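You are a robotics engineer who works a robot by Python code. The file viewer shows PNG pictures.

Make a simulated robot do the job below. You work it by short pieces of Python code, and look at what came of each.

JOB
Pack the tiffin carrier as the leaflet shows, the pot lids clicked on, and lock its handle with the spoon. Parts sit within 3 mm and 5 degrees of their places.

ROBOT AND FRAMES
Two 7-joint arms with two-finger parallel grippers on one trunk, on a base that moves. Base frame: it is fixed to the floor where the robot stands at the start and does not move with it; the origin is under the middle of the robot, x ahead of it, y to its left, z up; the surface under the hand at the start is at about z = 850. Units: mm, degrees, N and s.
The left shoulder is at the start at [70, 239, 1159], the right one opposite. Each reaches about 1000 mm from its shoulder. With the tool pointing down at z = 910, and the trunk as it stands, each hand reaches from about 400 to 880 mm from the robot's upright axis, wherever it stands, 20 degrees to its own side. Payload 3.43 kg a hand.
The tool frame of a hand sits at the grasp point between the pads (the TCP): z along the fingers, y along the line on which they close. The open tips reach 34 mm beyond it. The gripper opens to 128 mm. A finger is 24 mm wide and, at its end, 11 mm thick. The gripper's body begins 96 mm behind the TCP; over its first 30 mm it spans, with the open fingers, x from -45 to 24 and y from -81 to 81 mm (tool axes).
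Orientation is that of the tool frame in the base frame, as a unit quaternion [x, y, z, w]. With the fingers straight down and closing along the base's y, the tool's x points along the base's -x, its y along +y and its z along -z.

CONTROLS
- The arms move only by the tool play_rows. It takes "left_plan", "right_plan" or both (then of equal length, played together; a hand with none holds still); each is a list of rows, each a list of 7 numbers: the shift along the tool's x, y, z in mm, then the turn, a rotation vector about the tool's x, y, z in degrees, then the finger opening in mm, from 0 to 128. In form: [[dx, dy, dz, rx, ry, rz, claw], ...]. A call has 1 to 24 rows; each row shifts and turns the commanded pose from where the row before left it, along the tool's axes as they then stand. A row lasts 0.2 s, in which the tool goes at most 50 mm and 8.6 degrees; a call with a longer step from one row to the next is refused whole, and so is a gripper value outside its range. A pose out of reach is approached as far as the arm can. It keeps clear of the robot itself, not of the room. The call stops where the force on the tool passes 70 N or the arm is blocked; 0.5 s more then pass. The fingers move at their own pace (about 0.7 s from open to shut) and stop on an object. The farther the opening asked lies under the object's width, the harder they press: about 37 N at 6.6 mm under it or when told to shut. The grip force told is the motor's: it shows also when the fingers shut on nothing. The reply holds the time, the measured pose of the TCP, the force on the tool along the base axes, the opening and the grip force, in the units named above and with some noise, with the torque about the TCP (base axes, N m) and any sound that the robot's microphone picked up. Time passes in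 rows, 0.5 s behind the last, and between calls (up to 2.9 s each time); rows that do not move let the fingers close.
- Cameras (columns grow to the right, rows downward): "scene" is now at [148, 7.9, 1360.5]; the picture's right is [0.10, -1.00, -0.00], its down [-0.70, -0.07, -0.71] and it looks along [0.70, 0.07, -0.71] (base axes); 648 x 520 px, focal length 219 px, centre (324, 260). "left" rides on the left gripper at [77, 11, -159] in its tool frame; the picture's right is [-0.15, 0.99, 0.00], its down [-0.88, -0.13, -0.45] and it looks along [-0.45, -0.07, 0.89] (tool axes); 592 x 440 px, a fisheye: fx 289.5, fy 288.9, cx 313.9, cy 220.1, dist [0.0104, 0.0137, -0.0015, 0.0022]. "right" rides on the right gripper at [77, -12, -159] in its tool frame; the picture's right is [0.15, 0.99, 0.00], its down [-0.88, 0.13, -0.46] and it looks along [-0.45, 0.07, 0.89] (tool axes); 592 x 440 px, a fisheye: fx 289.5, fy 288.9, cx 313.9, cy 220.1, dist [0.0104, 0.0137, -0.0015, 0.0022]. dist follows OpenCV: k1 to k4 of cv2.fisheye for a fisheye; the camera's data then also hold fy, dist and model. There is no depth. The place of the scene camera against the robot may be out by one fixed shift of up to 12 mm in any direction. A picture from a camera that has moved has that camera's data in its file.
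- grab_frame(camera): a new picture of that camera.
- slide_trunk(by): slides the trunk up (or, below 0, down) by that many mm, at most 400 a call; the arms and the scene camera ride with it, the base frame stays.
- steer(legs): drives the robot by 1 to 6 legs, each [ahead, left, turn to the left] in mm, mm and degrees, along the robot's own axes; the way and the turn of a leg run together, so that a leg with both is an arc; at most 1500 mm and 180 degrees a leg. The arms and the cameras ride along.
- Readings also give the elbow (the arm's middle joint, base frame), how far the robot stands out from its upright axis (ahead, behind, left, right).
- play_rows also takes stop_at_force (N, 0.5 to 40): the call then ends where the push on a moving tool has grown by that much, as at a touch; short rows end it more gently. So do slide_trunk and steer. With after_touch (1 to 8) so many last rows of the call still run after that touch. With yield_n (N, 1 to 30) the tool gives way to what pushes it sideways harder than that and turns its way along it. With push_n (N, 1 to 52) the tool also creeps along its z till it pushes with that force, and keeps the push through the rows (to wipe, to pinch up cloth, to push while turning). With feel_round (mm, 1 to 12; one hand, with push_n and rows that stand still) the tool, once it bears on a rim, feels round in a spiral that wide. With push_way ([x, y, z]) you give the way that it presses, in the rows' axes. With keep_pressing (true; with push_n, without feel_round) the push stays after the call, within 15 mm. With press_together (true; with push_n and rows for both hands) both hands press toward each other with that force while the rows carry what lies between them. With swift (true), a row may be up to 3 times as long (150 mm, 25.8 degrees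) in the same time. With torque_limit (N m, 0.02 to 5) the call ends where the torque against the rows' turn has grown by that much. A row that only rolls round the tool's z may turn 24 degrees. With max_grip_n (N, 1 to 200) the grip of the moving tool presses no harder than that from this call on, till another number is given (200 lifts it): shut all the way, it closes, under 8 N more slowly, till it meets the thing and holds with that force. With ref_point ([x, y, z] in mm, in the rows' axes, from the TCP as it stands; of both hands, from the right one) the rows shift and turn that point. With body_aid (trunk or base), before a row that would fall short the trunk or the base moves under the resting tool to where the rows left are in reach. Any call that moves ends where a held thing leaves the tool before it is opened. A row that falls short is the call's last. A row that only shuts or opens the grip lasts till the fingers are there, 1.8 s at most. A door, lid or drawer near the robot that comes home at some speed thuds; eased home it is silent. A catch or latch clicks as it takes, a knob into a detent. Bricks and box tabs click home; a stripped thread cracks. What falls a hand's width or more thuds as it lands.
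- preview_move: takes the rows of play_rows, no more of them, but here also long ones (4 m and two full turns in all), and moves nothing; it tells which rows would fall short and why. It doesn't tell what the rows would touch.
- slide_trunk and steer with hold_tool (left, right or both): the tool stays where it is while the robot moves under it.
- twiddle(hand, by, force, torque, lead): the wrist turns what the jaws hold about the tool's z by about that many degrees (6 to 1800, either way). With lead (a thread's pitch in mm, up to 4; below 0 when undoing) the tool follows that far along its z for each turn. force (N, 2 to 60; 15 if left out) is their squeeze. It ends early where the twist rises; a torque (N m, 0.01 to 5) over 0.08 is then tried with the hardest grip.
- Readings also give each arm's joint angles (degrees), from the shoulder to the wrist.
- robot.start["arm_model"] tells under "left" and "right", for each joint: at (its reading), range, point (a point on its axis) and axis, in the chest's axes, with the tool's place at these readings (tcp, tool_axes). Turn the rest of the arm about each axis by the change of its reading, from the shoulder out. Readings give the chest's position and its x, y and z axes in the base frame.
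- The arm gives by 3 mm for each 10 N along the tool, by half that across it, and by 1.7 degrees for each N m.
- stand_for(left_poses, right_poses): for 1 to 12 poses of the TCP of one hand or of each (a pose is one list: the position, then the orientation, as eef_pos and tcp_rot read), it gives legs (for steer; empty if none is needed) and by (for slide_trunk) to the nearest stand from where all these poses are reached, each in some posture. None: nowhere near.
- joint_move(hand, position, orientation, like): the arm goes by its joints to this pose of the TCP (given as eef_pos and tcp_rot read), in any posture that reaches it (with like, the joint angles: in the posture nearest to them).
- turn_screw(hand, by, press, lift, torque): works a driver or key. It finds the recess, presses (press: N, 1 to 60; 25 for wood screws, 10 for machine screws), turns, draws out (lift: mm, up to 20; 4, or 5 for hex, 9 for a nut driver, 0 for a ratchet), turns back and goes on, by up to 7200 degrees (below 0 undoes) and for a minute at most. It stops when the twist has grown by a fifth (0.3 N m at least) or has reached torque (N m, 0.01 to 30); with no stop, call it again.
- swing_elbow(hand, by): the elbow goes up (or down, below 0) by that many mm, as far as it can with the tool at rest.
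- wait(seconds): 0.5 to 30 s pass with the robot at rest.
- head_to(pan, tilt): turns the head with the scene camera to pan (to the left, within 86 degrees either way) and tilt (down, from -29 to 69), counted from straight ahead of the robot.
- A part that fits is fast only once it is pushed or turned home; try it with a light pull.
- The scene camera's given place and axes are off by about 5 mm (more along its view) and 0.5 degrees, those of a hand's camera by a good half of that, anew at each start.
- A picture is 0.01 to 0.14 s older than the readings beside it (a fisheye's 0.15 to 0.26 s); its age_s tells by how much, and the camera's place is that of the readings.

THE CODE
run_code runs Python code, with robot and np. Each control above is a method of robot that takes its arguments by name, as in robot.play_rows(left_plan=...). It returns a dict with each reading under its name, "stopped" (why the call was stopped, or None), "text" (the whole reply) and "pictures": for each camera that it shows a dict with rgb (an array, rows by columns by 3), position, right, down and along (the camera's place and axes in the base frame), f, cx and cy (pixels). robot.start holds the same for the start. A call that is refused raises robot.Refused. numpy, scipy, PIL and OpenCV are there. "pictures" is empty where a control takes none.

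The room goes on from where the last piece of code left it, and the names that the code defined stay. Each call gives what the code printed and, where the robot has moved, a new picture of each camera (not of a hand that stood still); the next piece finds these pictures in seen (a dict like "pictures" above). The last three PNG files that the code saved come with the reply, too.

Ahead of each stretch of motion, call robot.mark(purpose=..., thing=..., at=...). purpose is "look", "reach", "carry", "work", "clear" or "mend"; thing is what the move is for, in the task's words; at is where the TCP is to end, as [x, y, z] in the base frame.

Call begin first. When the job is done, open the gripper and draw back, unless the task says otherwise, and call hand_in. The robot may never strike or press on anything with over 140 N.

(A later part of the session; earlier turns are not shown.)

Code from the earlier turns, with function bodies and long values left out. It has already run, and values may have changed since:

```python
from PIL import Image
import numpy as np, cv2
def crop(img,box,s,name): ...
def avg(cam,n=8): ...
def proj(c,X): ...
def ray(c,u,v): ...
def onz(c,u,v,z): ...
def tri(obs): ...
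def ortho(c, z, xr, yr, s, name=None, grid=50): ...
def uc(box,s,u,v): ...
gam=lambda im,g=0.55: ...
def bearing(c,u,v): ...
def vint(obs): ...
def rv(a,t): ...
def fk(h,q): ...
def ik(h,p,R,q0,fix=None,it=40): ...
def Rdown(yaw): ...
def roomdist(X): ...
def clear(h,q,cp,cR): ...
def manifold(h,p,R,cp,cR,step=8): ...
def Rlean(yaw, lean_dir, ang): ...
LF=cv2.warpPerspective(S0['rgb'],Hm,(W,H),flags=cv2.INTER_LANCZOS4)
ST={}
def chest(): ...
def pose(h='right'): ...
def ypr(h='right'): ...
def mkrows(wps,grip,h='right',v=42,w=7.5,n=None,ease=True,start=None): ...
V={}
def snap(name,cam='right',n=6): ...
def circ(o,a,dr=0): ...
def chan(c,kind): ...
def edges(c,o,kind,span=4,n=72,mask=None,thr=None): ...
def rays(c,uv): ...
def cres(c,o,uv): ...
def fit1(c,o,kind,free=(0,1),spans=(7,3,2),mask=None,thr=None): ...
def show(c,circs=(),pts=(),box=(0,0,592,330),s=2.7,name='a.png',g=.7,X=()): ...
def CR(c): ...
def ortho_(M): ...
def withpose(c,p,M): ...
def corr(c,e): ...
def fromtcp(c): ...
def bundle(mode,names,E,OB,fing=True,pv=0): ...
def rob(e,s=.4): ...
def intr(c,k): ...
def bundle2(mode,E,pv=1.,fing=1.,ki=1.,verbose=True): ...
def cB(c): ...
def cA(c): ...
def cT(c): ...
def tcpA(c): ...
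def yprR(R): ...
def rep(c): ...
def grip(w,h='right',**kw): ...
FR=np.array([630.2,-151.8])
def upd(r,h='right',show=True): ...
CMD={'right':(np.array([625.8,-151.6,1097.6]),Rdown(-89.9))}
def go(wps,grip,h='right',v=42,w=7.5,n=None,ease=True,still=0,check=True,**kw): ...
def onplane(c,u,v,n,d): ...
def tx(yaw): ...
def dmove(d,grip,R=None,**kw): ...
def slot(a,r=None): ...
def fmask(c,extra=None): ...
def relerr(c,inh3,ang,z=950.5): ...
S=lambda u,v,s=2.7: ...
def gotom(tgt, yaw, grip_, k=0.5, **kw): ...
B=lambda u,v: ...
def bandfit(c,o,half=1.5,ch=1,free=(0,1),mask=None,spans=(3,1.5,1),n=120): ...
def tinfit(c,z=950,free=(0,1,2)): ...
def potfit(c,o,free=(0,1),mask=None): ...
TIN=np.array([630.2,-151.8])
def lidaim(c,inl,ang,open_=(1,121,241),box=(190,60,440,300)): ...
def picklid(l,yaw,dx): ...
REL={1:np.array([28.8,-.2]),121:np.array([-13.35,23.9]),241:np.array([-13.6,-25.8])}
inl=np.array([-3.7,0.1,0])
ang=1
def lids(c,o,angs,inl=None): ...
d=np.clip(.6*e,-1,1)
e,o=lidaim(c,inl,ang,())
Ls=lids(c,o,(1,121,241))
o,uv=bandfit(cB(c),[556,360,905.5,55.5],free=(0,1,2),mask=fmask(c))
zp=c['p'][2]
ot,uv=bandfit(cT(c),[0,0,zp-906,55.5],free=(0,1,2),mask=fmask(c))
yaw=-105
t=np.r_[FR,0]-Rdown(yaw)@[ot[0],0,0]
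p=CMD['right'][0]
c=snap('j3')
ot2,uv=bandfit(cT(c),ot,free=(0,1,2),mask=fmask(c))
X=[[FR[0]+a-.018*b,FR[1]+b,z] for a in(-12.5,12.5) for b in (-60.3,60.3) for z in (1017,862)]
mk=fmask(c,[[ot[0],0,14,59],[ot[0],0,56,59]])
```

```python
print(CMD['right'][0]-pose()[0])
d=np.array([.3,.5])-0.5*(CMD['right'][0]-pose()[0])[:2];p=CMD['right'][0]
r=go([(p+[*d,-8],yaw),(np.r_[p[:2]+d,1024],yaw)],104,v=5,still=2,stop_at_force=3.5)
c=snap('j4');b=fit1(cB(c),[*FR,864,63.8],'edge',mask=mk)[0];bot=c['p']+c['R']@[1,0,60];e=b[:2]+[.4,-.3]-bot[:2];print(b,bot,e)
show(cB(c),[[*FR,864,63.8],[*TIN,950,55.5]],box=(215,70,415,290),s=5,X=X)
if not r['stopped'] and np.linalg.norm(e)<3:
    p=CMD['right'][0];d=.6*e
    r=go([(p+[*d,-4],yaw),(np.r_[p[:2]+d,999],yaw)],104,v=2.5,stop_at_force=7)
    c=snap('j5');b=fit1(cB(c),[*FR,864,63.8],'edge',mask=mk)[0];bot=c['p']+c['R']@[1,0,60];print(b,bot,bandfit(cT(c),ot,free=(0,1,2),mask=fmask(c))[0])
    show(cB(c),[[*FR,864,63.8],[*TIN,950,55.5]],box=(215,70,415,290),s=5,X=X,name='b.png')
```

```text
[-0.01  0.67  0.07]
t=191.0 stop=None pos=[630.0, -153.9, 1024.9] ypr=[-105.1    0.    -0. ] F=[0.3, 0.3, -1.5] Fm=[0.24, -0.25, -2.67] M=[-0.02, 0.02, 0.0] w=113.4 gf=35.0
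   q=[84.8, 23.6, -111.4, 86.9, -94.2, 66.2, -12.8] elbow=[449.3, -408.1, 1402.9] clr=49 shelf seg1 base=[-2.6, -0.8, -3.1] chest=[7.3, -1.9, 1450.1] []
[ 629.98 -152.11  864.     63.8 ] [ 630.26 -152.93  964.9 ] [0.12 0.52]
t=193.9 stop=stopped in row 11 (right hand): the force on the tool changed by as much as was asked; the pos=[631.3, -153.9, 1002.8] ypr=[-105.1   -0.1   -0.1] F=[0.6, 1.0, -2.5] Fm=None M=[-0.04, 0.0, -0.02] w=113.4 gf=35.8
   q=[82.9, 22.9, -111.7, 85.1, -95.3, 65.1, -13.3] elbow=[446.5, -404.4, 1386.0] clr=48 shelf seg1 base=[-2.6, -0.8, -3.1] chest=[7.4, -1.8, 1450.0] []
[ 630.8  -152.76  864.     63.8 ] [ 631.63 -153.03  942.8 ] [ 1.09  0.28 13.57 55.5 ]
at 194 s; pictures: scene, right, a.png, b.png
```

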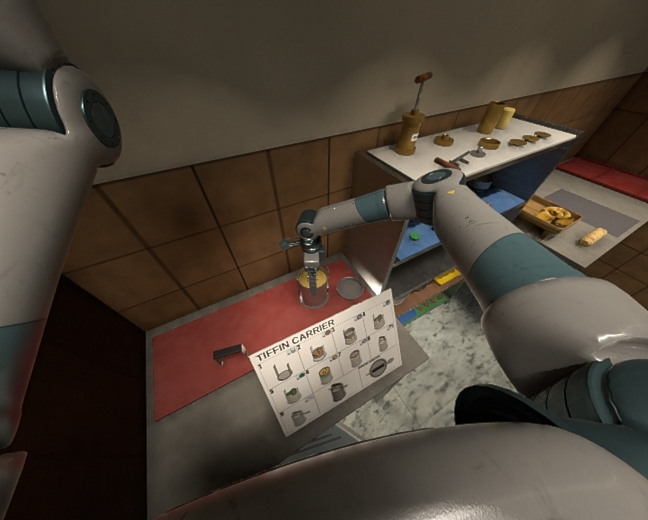

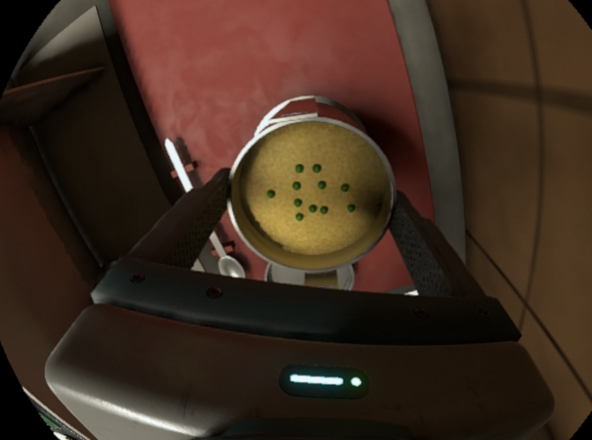

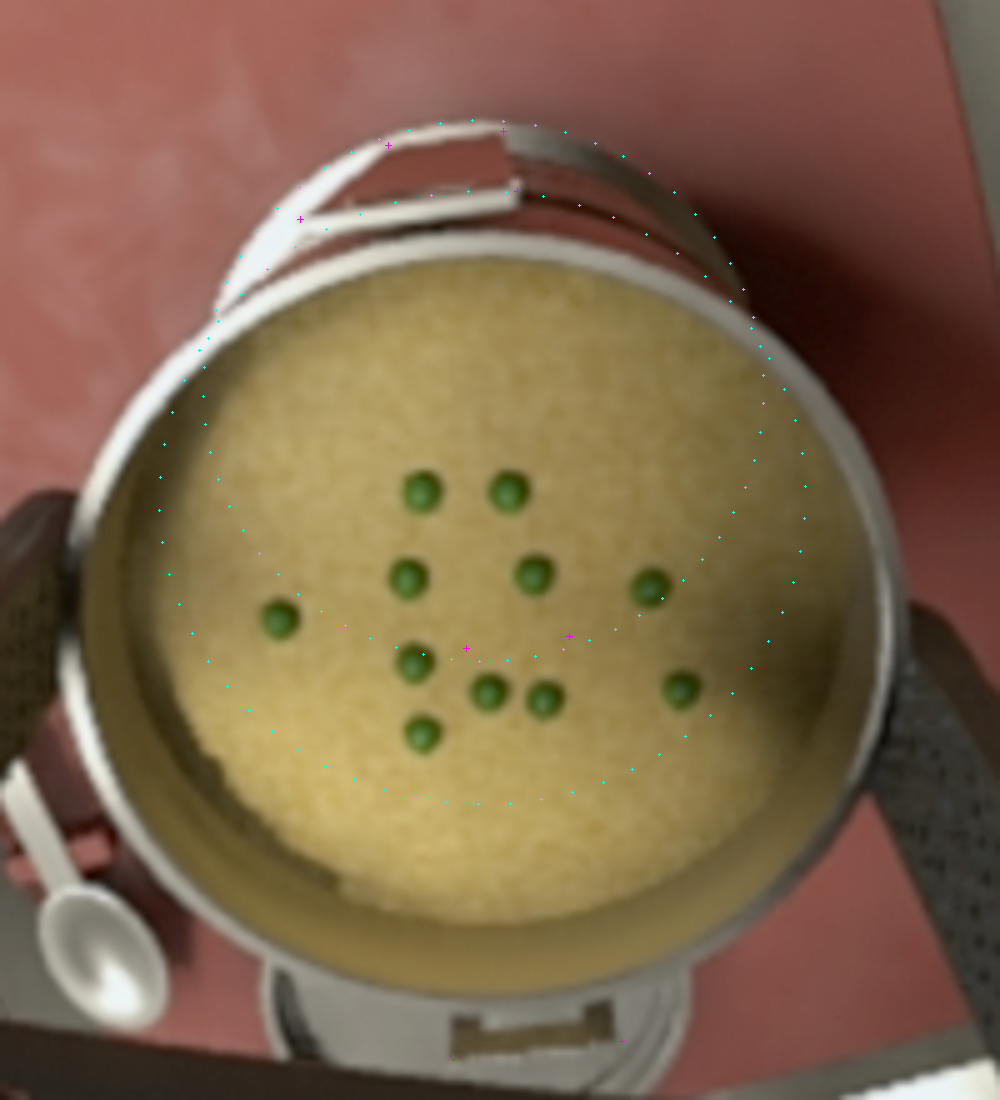

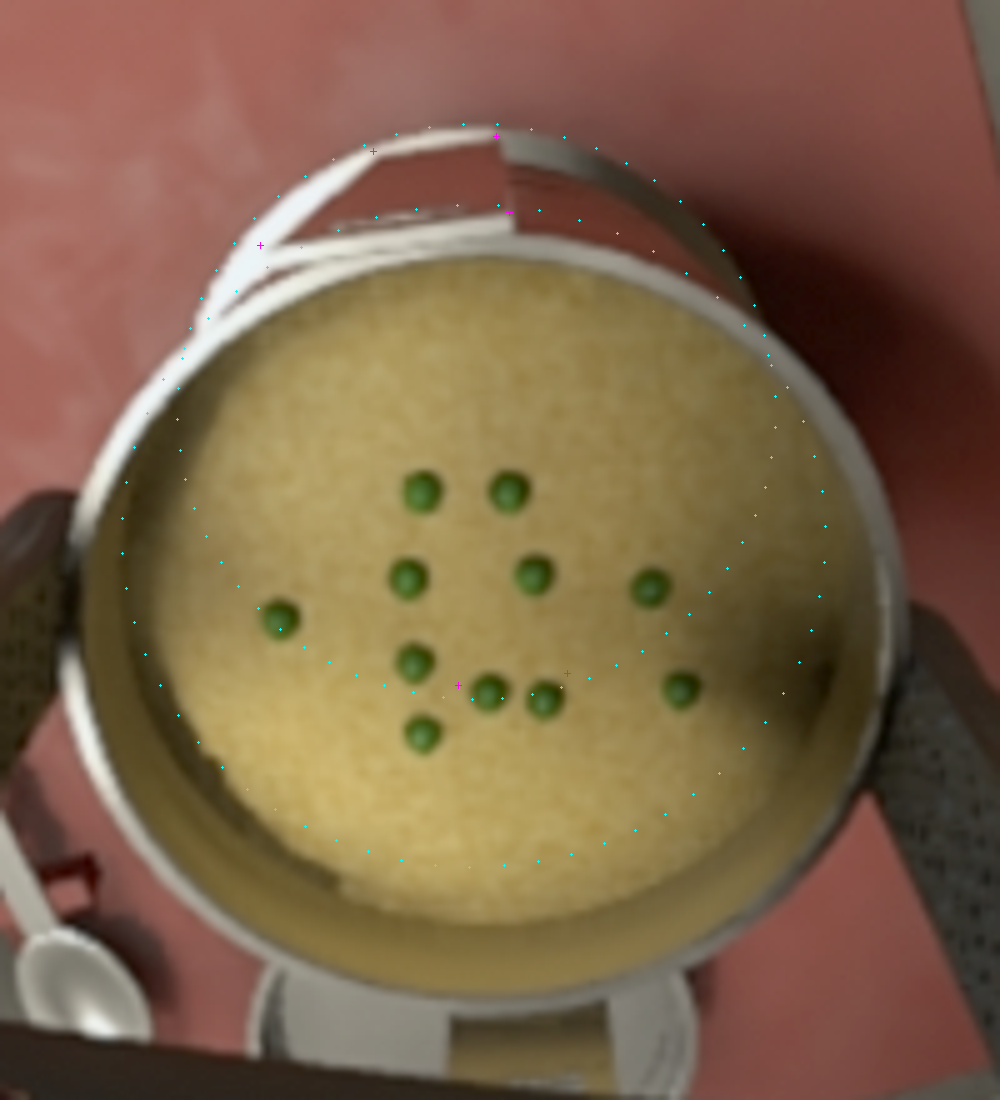

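```python
robot.mark(purpose="clear",thing="dal tin",at=[631,-154,1045])
r=dmove([0,0,-0.8],104,R=yaw,n=1)
r=grip(128)
cp,cR=chest()
for ln in (0,10,14):
  for P in [(622,-240,1045),(612,-300,980),(610,-306,902)]:
    print(ln,P,[(int(a[0][2]),int(a[1]),a[2][:2]) for a in manifold('right',P,Rlean(-80,100,ln),cp,cR,12)])
ims=[ortho(cB(V[v]),873,(455,550),(-325,-90),6,grid=10) for v in ('d5','b6')]
Image.fromarray(np.vstack(ims)).save('a.png')
ims=[ortho(cB(V[v]),873,(455,550),(-325,-90),6,grid=10) for v in ('f1','e1')]
Image.fromarray(np.vstack(ims)).save('b.png')
ims=[ortho(cB(V[v]),873,(455,550),(-325,-90),6,grid=10) for v in ('a1','R0')]
Image.fromarray(np.vstack(ims)).save('c.png')
```

```text
t=194.3 stop=None pos=[631.0, -154.0, 1004.4] ypr=[-105.1   -0.1   -0.1] F=[0.9, 0.5, -1.3] Fm=None M=[-0.08, 0.07, 0.0] w=113.4 gf=35.4
   q=[82.9, 22.9, -111.7, 85.2, -95.3, 65.0, -13.3] elbow=[446.5, -404.4, 1386.0] clr=48 shelf seg1 base=[-2.6, -0.8, -3.1] chest=[7.2, -1.8, 1450.1] []
t=195.2 stop=None pos=[629.8, -152.3, 1002.4] ypr=[-105.1    0.    -0. ] F=[-0.2, -0.3, 0.8] Fm=[0.21, -0.07, -0.14] M=[0.0, -0.01, 0.01] w=127.4 gf=0.0
   q=[82.7, 22.8, -111.7, 85.0, -95.3, 65.0, -13.3] elbow=[446.2, -403.0, 1386.6] clr=48 shelf seg1 base=[-2.6, -0.8, -3.1] chest=[7.0, -1.8, 1450.2] []
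0 (622, -240, 1045) [(-60, 44, 'sh'), (-72, 33, 'sh'), (-84, 24, 'sh'), (-96, 17, 'sh'), (-108, 16, 'sh'), (-120, 27, 'sh'), (-132, 49, 'sh'), (-144, 74, 'sh')]
0 (612, -300, 980) [(-60, 24, 'sh'), (-72, 16, 'sh'), (-84, 10, 'sh'), (-96, 5, 'sh'), (-108, 2, 'sh'), (-120, 0, 'sh'), (-132, 0, 'sh'), (-144, 9, 'sh')]
0 (610, -306, 902) [(-60, 28, 'le'), (-72, 23, 'sh'), (-84, 15, 'sh'), (-96, 10, 'sh'), (-108, 6, 'sh'), (-120, 4, 'sh'), (-132, 4, 'sh'), (-144, 7, 'sh')]
10 (622, -240, 1045) [(-60, 65, 'sh'), (-72, 50, 'sh'), (-84, 38, 'sh'), (-96, 29, 'sh'), (-108, 28, 'sh'), (-120, 44, 'sh'), (-132, 72, 'sh'), (-144, 104, 'sh')]
10 (612, -300, 980) [(-60, 50, 'sh'), (-72, 40, 'sh'), (-84, 31, 'sh'), (-96, 24, 'sh'), (-108, 20, 'sh'), (-120, 15, 'sh'), (-132, 17, 'sh'), (-144, 34, 'sh')]
10 (610, -306, 902) [(-60, 2, 'le'), (-72, 23, 'le'), (-84, 39, 'le'), (-96, 31, 'sh'), (-108, 26, 'sh'), (-120, 21, 'sh'), (-132, 20, 'sh'), (-144, 25, 'sh')]
14 (622, -240, 1045) [(-60, 69, 'le'), (-72, 55, 'sh'), (-84, 43, 'sh'), (-96, 34, 'sh'), (-108, 34, 'sh'), (-120, 50, 'sh'), (-132, 79, 'sh'), (-144, 113, 'sh')]
14 (612, -300, 980) [(-60, 43, 'le'), (-72, 48, 'sh'), (-84, 38, 'sh'), (-96, 32, 'sh'), (-108, 24, 'sh'), (-120, 21, 'sh'), (-132, 24, 'sh'), (-144, 44, 'sh')]
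14 (610, -306, 902) [(-60, -8, 'le'), (-72, 12, 'le'), (-84, 33, 'le'), (-96, 40, 'sh'), (-108, 32, 'sh'), (-120, 28, 'sh'), (-132, 25, 'sh'), (-144, 35, 'sh')]
at 195 s; pictures: scene, right, a.png, b.png, c.png
```

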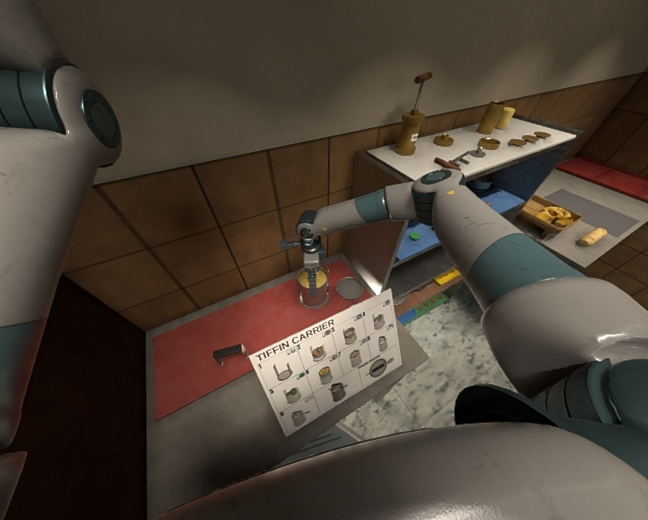

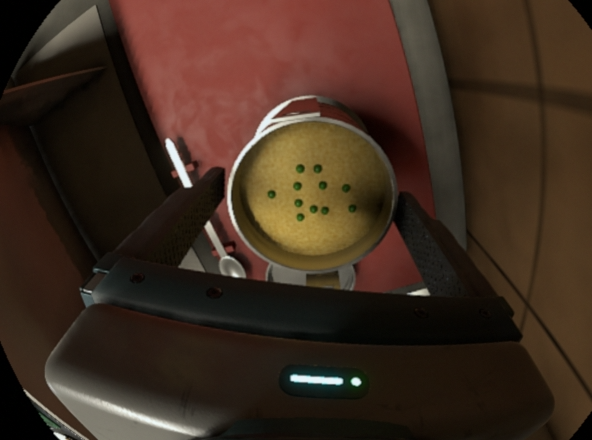

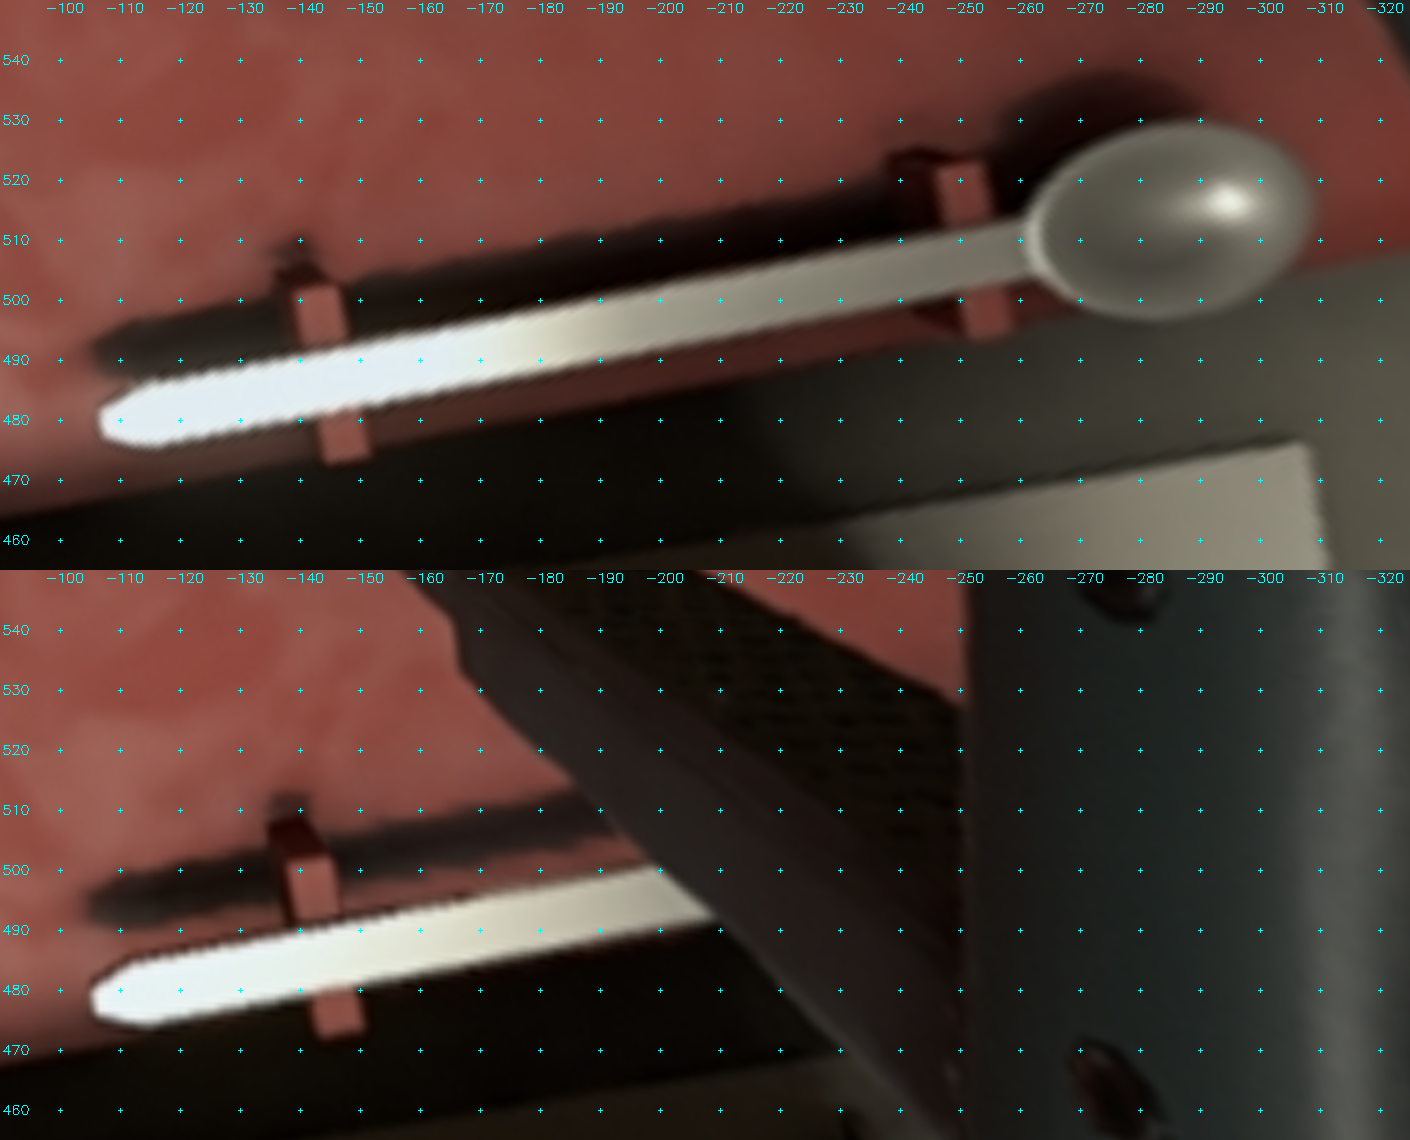

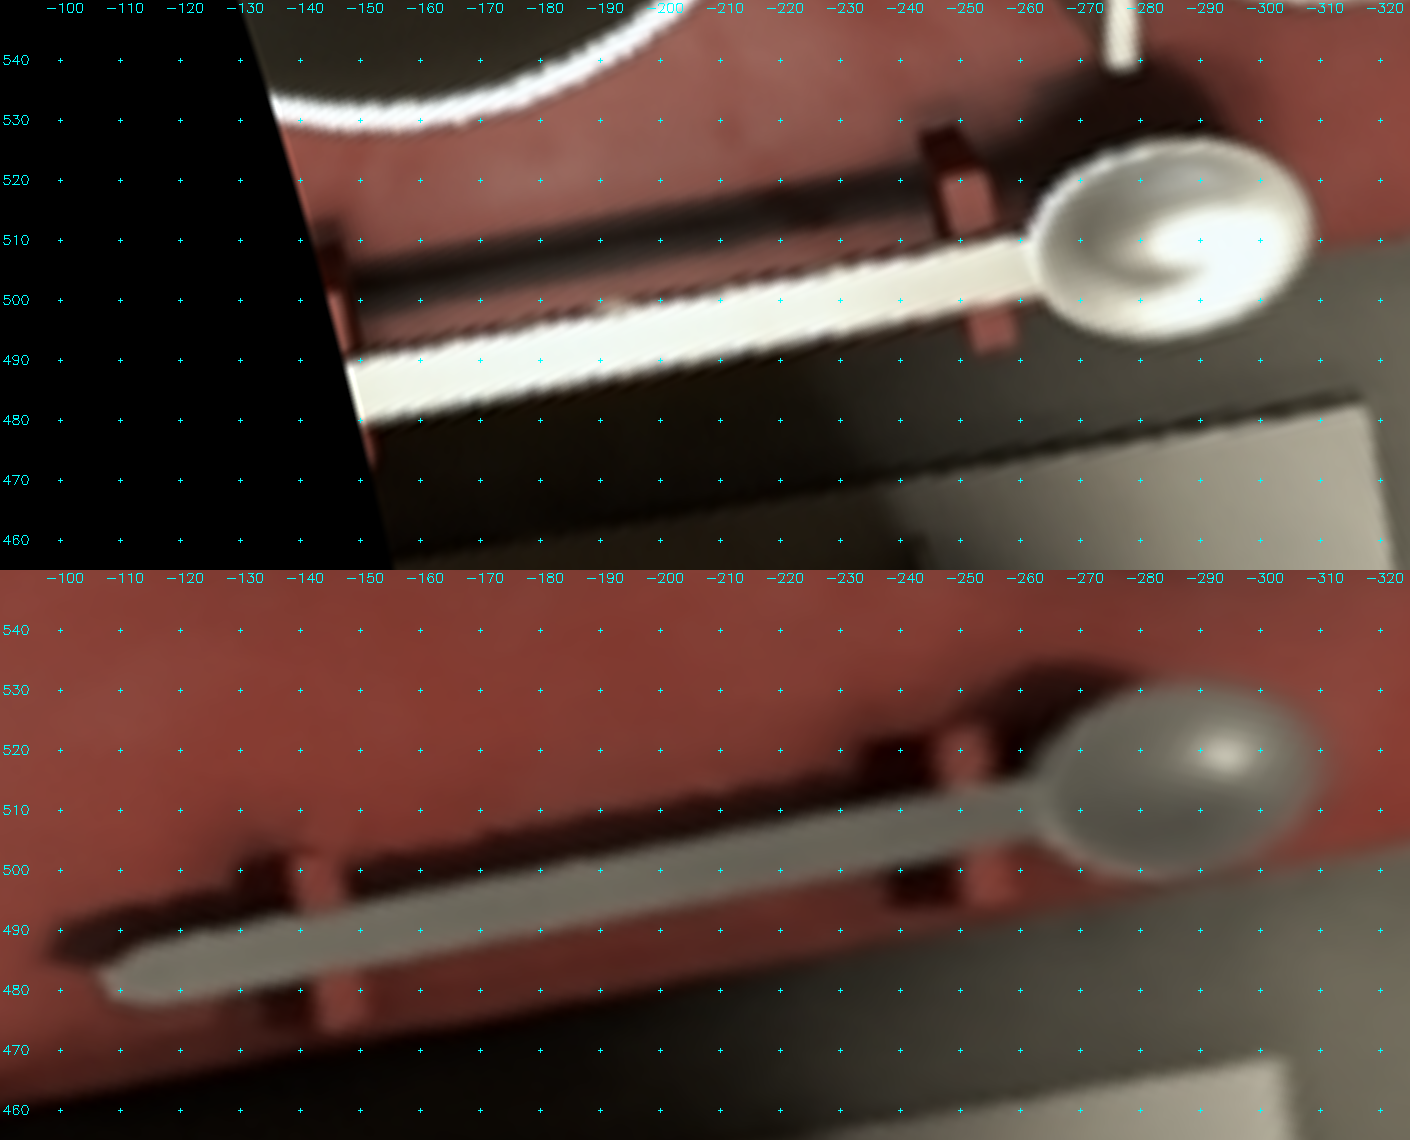

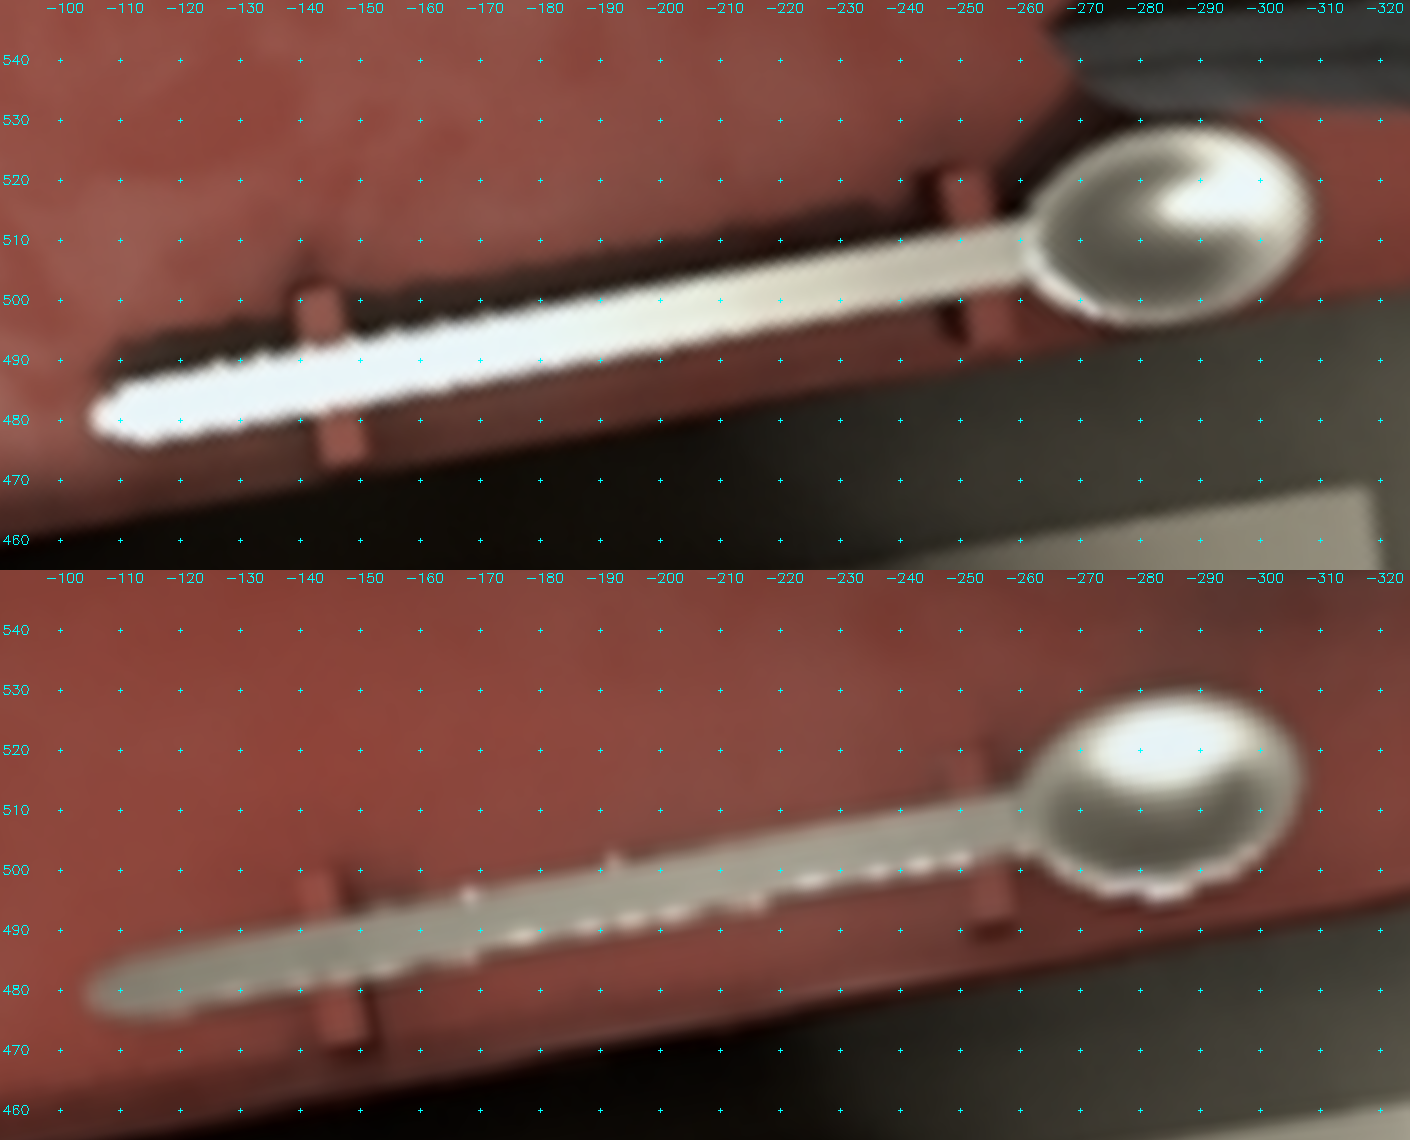

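```python
Rc=Rlean(-80,100,10);CV=np.array([610,-306,871.])
robot.mark(purpose="reach",thing="cover",at=(CV-Rc[:,2]*30).round().tolist())
r=go([((630,-154,1040),-103),((627,-185,1060),Rlean(-92,95,6))],128,v=26,still=1)
c=snap('k1');o,uv=bandfit(cB(c),[*TIN,989.5,55.5],free=(0,1,2),mask=fmask(c));print('dal',o,len(uv))
show(cB(c),[o],X=X)
r=go([((615,-270,1020),Rc),(CV-Rc[:,2]*30+[0,0,70],Rc),(CV-Rc[:,2]*30+[0,0,25],Rc)],128,v=26,still=2)
c=snap('k2');o,uv=bandfit(cB(c),[610,-306,876,55.5],free=(0,1,2),mask=fmask(c));print('cover',o,len(uv))
for v in ('f1','f2','e7','i4'): print(v,bandfit(cB(V[v]),[610,-306,876,55.5],free=(0,1,2),mask=fmask(V[v]))[0])
show(cB(c),[o],X=X,name='b.png')
```

```text
t=196.7 stop=None pos=[625.2, -184.7, 1062.4] ypr=[-92.1  -0.3  -5.9] F=[-0.2, 0.0, 0.1] Fm=None M=[-0.03, 0.03, 0.03] w=127.4 gf=0.1
   q=[89.0, 25.3, -112.6, 90.8, -94.6, 72.1, -23.9] elbow=[446.0, -419.8, 1428.4] clr=57 shelf seg1 base=[-2.6, -0.8, -3.1] chest=[7.0, -1.7, 1450.2] []
dal [ 630.23 -151.16  992.5    55.5 ] 72
t=199.1 stop=None pos=[609.6, -301.2, 926.0] ypr=[-80.1  -1.8  -9.9] F=[0.2, -0.3, -0.1] Fm=[-0.04, -0.18, -0.75] M=[0.02, -0.01, 0.0] w=127.4 gf=0.0
   q=[79.2, 31.5, -119.6, 84.7, -105.9, 61.6, -40.6] elbow=[413.0, -461.1, 1360.0] clr=22 shelf seg2 base=[-2.6, -0.8, -3.1] chest=[6.5, -1.1, 1448.3] []
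cover [ 607.75 -306.91  876.67   55.5 ] 94
f1 [ 608.81 -307.32  877.31   55.5 ]
f2 [ 609.69 -306.66  877.1    55.5 ]
e7 [ 608.61 -306.86  879.5    55.5 ]
i4 [ 608.31 -306.03  875.85   55.5 ]
at 199 s; pictures: scene, right, a.png, b.png
```

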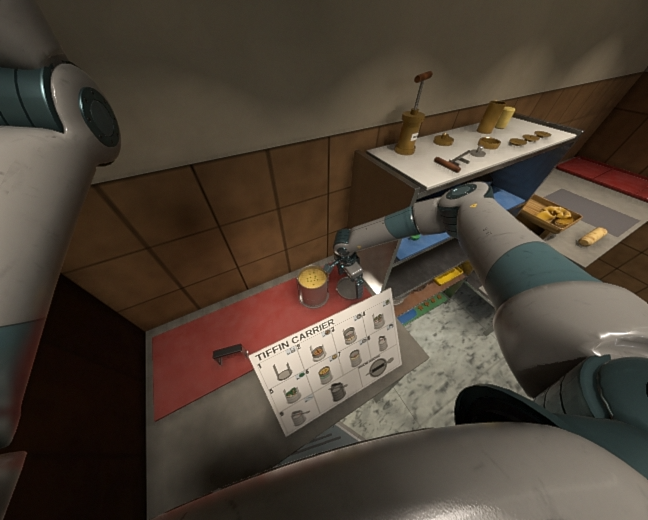

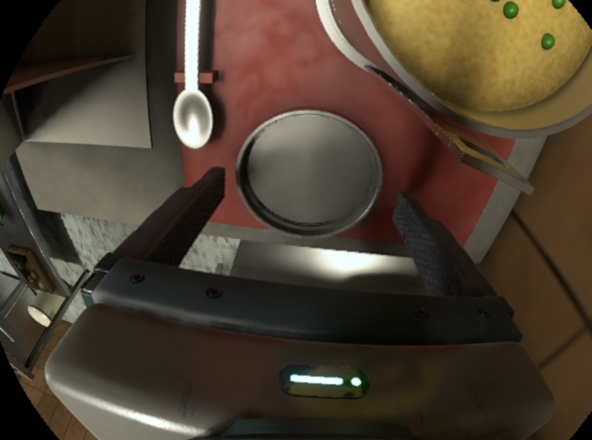

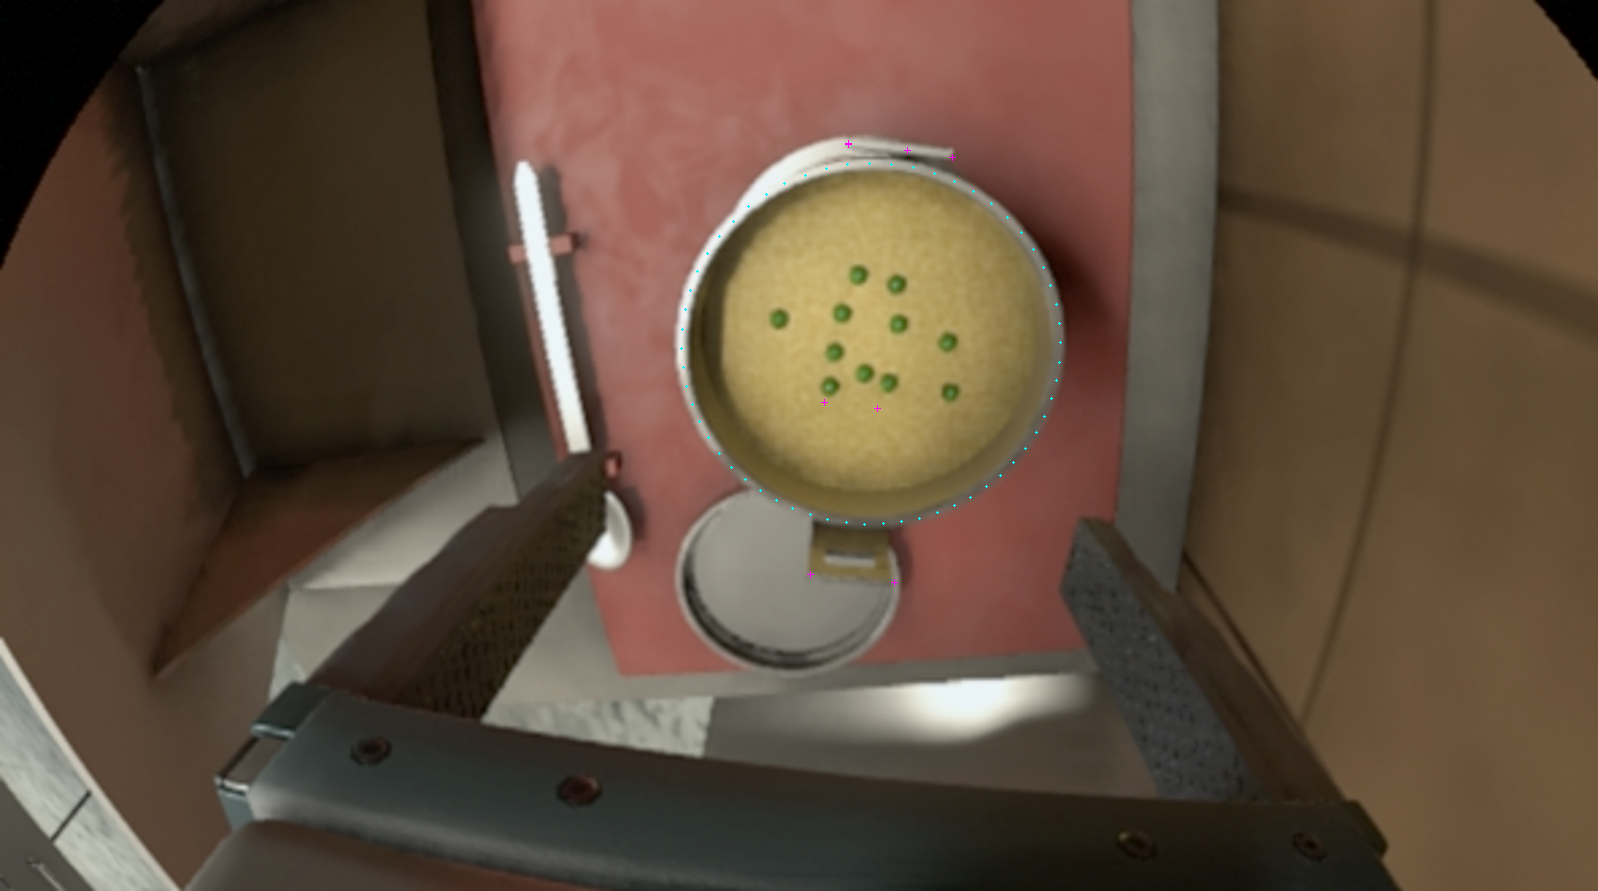

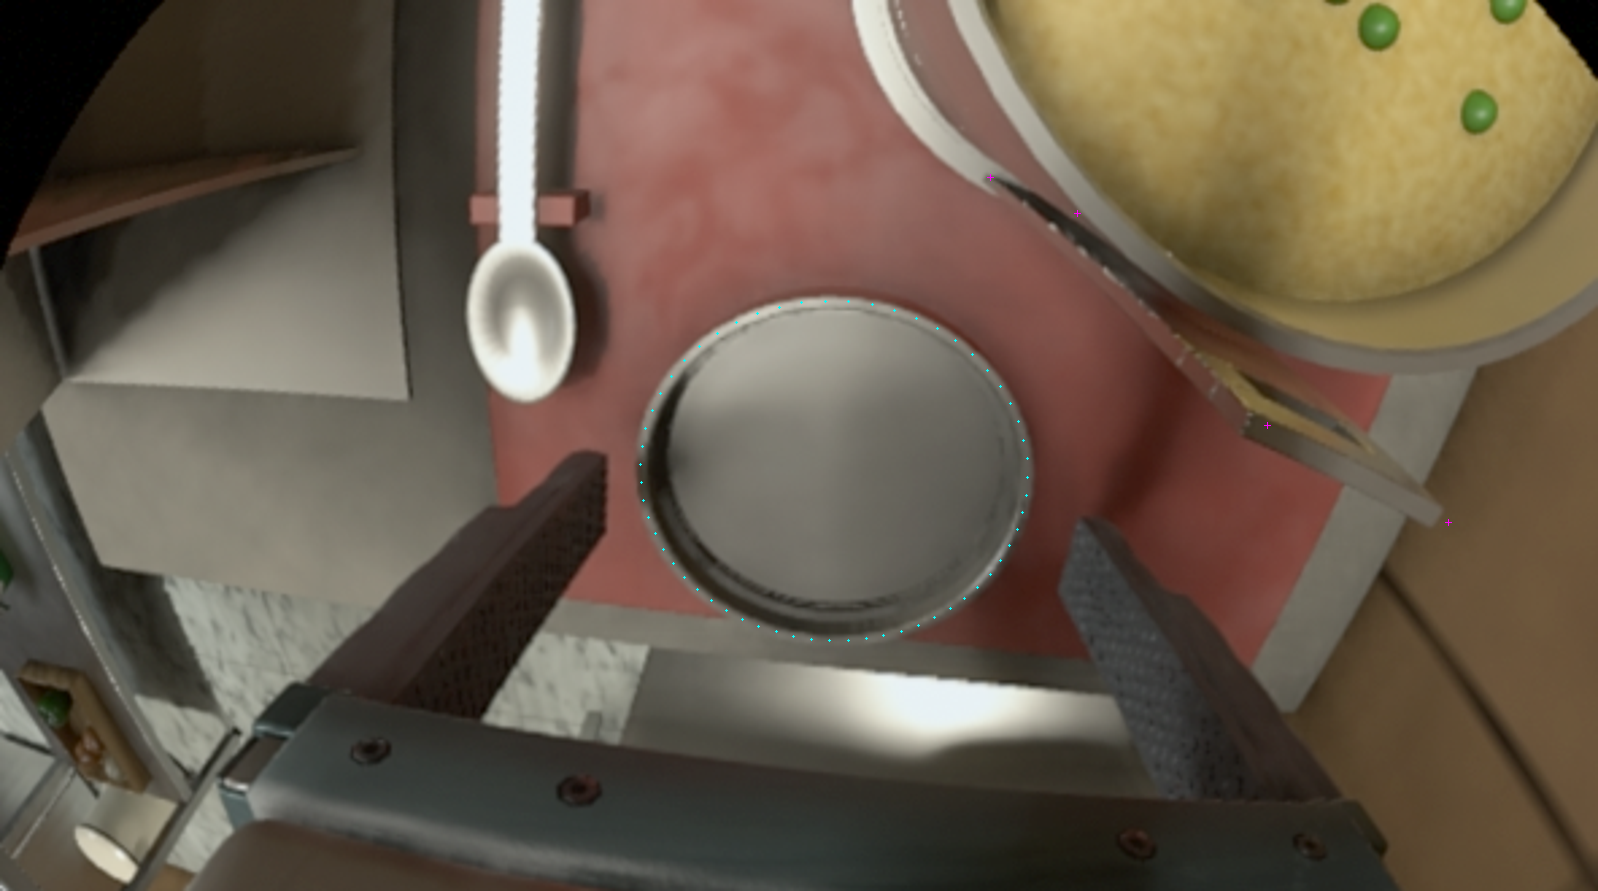

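```python
CV=np.array([*o[:2],871.7])
r=gotom(CV-Rc[:,2]*30,Rc,128,v=5,stop_at_force=4,still=2)
c=snap('k3');o,uv=bandfit(cB(c),o,free=(0,1,2),mask=fmask(c));print('cover',o,len(uv),'tip centre',c['p']+c['R'][:,2]*34)
if not r['stopped']:
    r=grip(104)
    c=snap('k4');o,uv=bandfit(cB(c),o,free=(0,1,2),mask=fmask(c));cvT=c['R'].T@(o[:3]-c['p']);cvN=c['R'].T@[0,0,1];print('cover',o,len(uv),cvT,cvN)
show(cB(c),[o],X=X,name='b.png')
```

```text
t=200.8 stop=None pos=[606.3, -301.8, 901.4] ypr=[-80.1  -1.7  -9.7] F=[0.0, -0.6, 0.2] Fm=[-0.03, 0.09, 0.11] M=[0.0, 0.01, 0.04] w=127.4 gf=0.0
   q=[76.8, 30.3, -120.5, 82.1, -106.8, 59.3, -40.6] elbow=[414.6, -456.9, 1346.7] clr=26 shelf seg2 base=[-2.6, -0.8, -3.1] chest=[6.1, -1.8, 1450.2] []
cover [ 608.03 -307.69  876.9    55.5 ] 109 tip centre [ 607.33 -307.53  867.9 ]
t=201.4 stop=None pos=[606.6, -302.2, 901.1] ypr=[-80.1  -1.7  -9.7] F=[0.2, 0.2, 1.4] Fm=[0.05, -0.13, 0.12] M=[-0.04, -0.1, 0.02] w=112.9 gf=34.2
   q=[76.8, 30.4, -120.5, 82.0, -106.8, 59.2, -40.7] elbow=[416.2, -453.6, 1346.9] clr=25 shelf seg2 base=[-2.6, -0.8, -3.1] chest=[6.0, -1.5, 1450.2] []
cover [ 607.56 -307.7   877.18   55.5 ] 88 [-1.41 -0.03 24.53] [-0.17  0.   -0.99]
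at 201 s; pictures: scene, right, b.png
```

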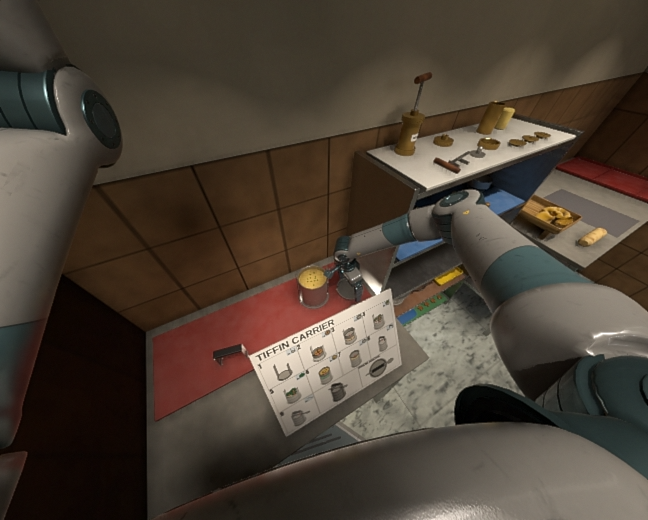

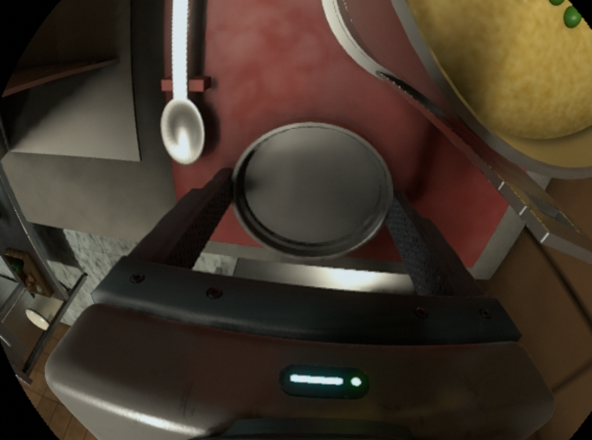

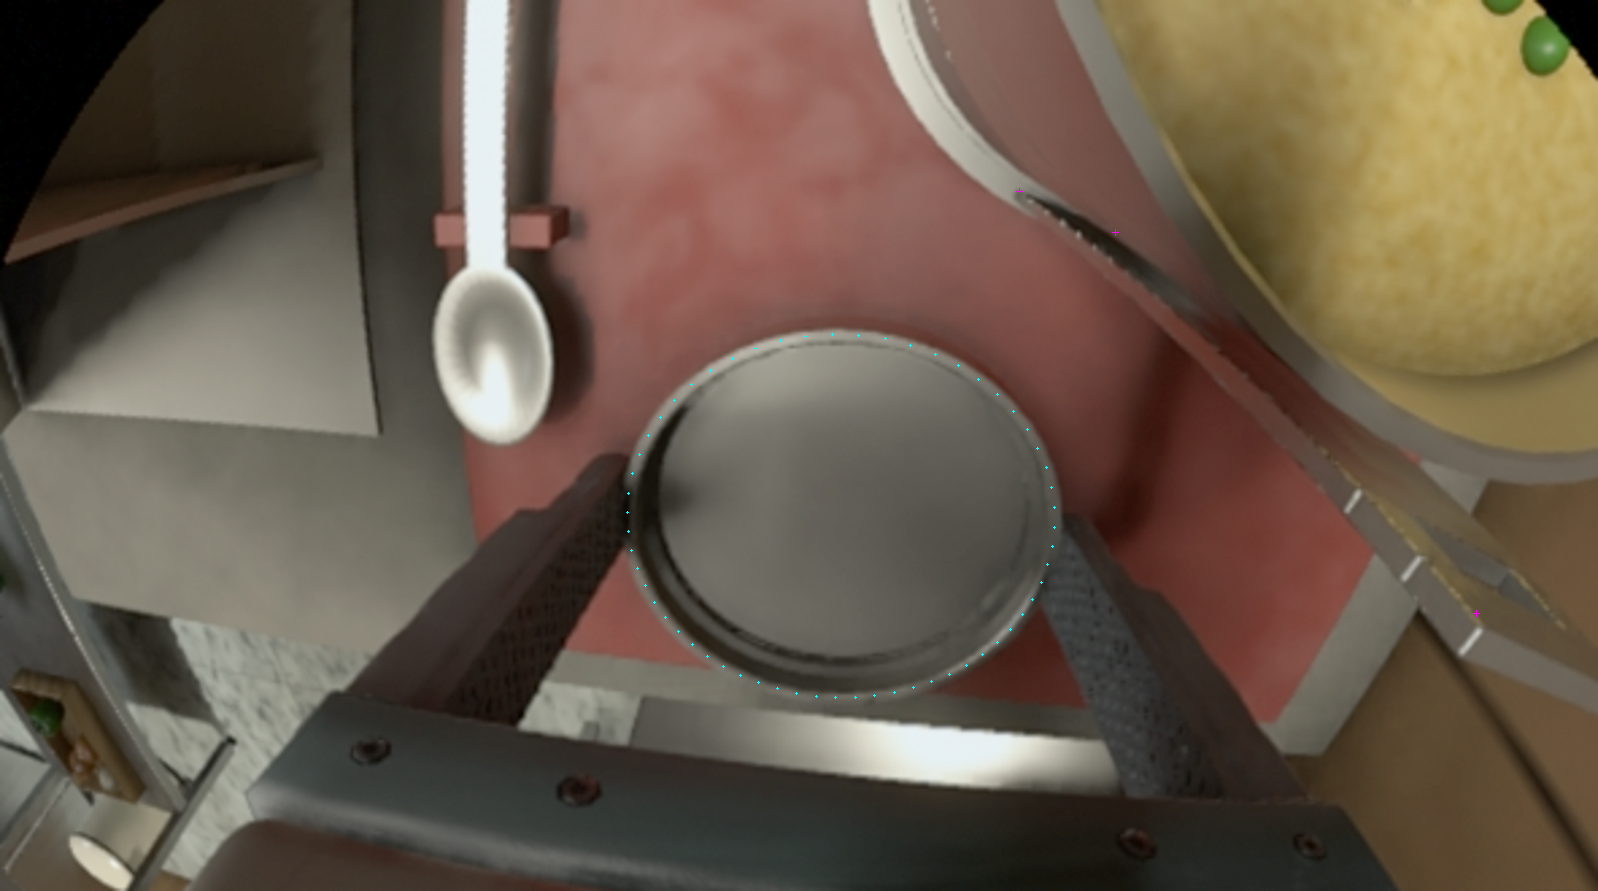

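```python
Rc=CMD['right'][1].copy();off=-(V['k4']['R']@cvT)
t=np.array([630.4,-152,0])+off
robot.mark(purpose="carry",thing="cover",at=(t+[0,0,1001]).round().tolist())
r=go([((607,-296,980),Rc),((610,-278,1074),Rc),((626,-175,1074),Rc),(t+[0,0,1041],Rc)],104,v=32,still=3)
def cvaim(c,name='a.png'):
    P=c['p']+c['R']@cvT;o,uv=bandfit(cB(c),[*P,55.5],free=(0,1,2),mask=fmask(c),spans=(2,1,1));print('cover in tool',c['R'].T@(o[:3]-c['p']),len(uv))
    mk=fmask(c);cv2.fillConvexPoly(mk,cv2.convexHull(proj(cB(c),np.vstack([circ([*(P-[0,0,dz]),59],np.linspace(0,6.3,40)) for dz in (0,12)])).astype(np.int32)),0)
    b,u2=fit1(cB(c),[*FR,864,63.8],'edge',mask=mk);print('base',b,len(u2),'cover',P)
    show(cB(c),[[*FR,864,63.8],[*FR,990.5,55.5],o],box=(215,50,415,290),s=5,X=X,name=name);return b,P
c=snap('k5');b,P=cvaim(c)
```

```text
t=204.5 stop=None pos=[628.0, -145.3, 1064.2] ypr=[-80.2  -1.7  -9.7] F=[-0.4, -0.3, -0.2] Fm=[0.37, 0.0, -0.45] M=[-0.02, 0.02, 0.01] w=112.9 gf=33.7
   q=[90.3, 18.7, -114.1, 89.1, -95.2, 74.3, -31.0] elbow=[464.4, -374.3, 1436.6] clr=87 shelf seg1 base=[-2.7, -0.8, -3.1] chest=[7.4, -1.6, 1447.5] []
cover in tool [-1.54 -0.03 24.55] 73
base [ 629.29 -151.63  864.     63.8 ] 28 cover [ 628.95 -150.8  1040.28]
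at 205 s; pictures: scene, right, a.png
```

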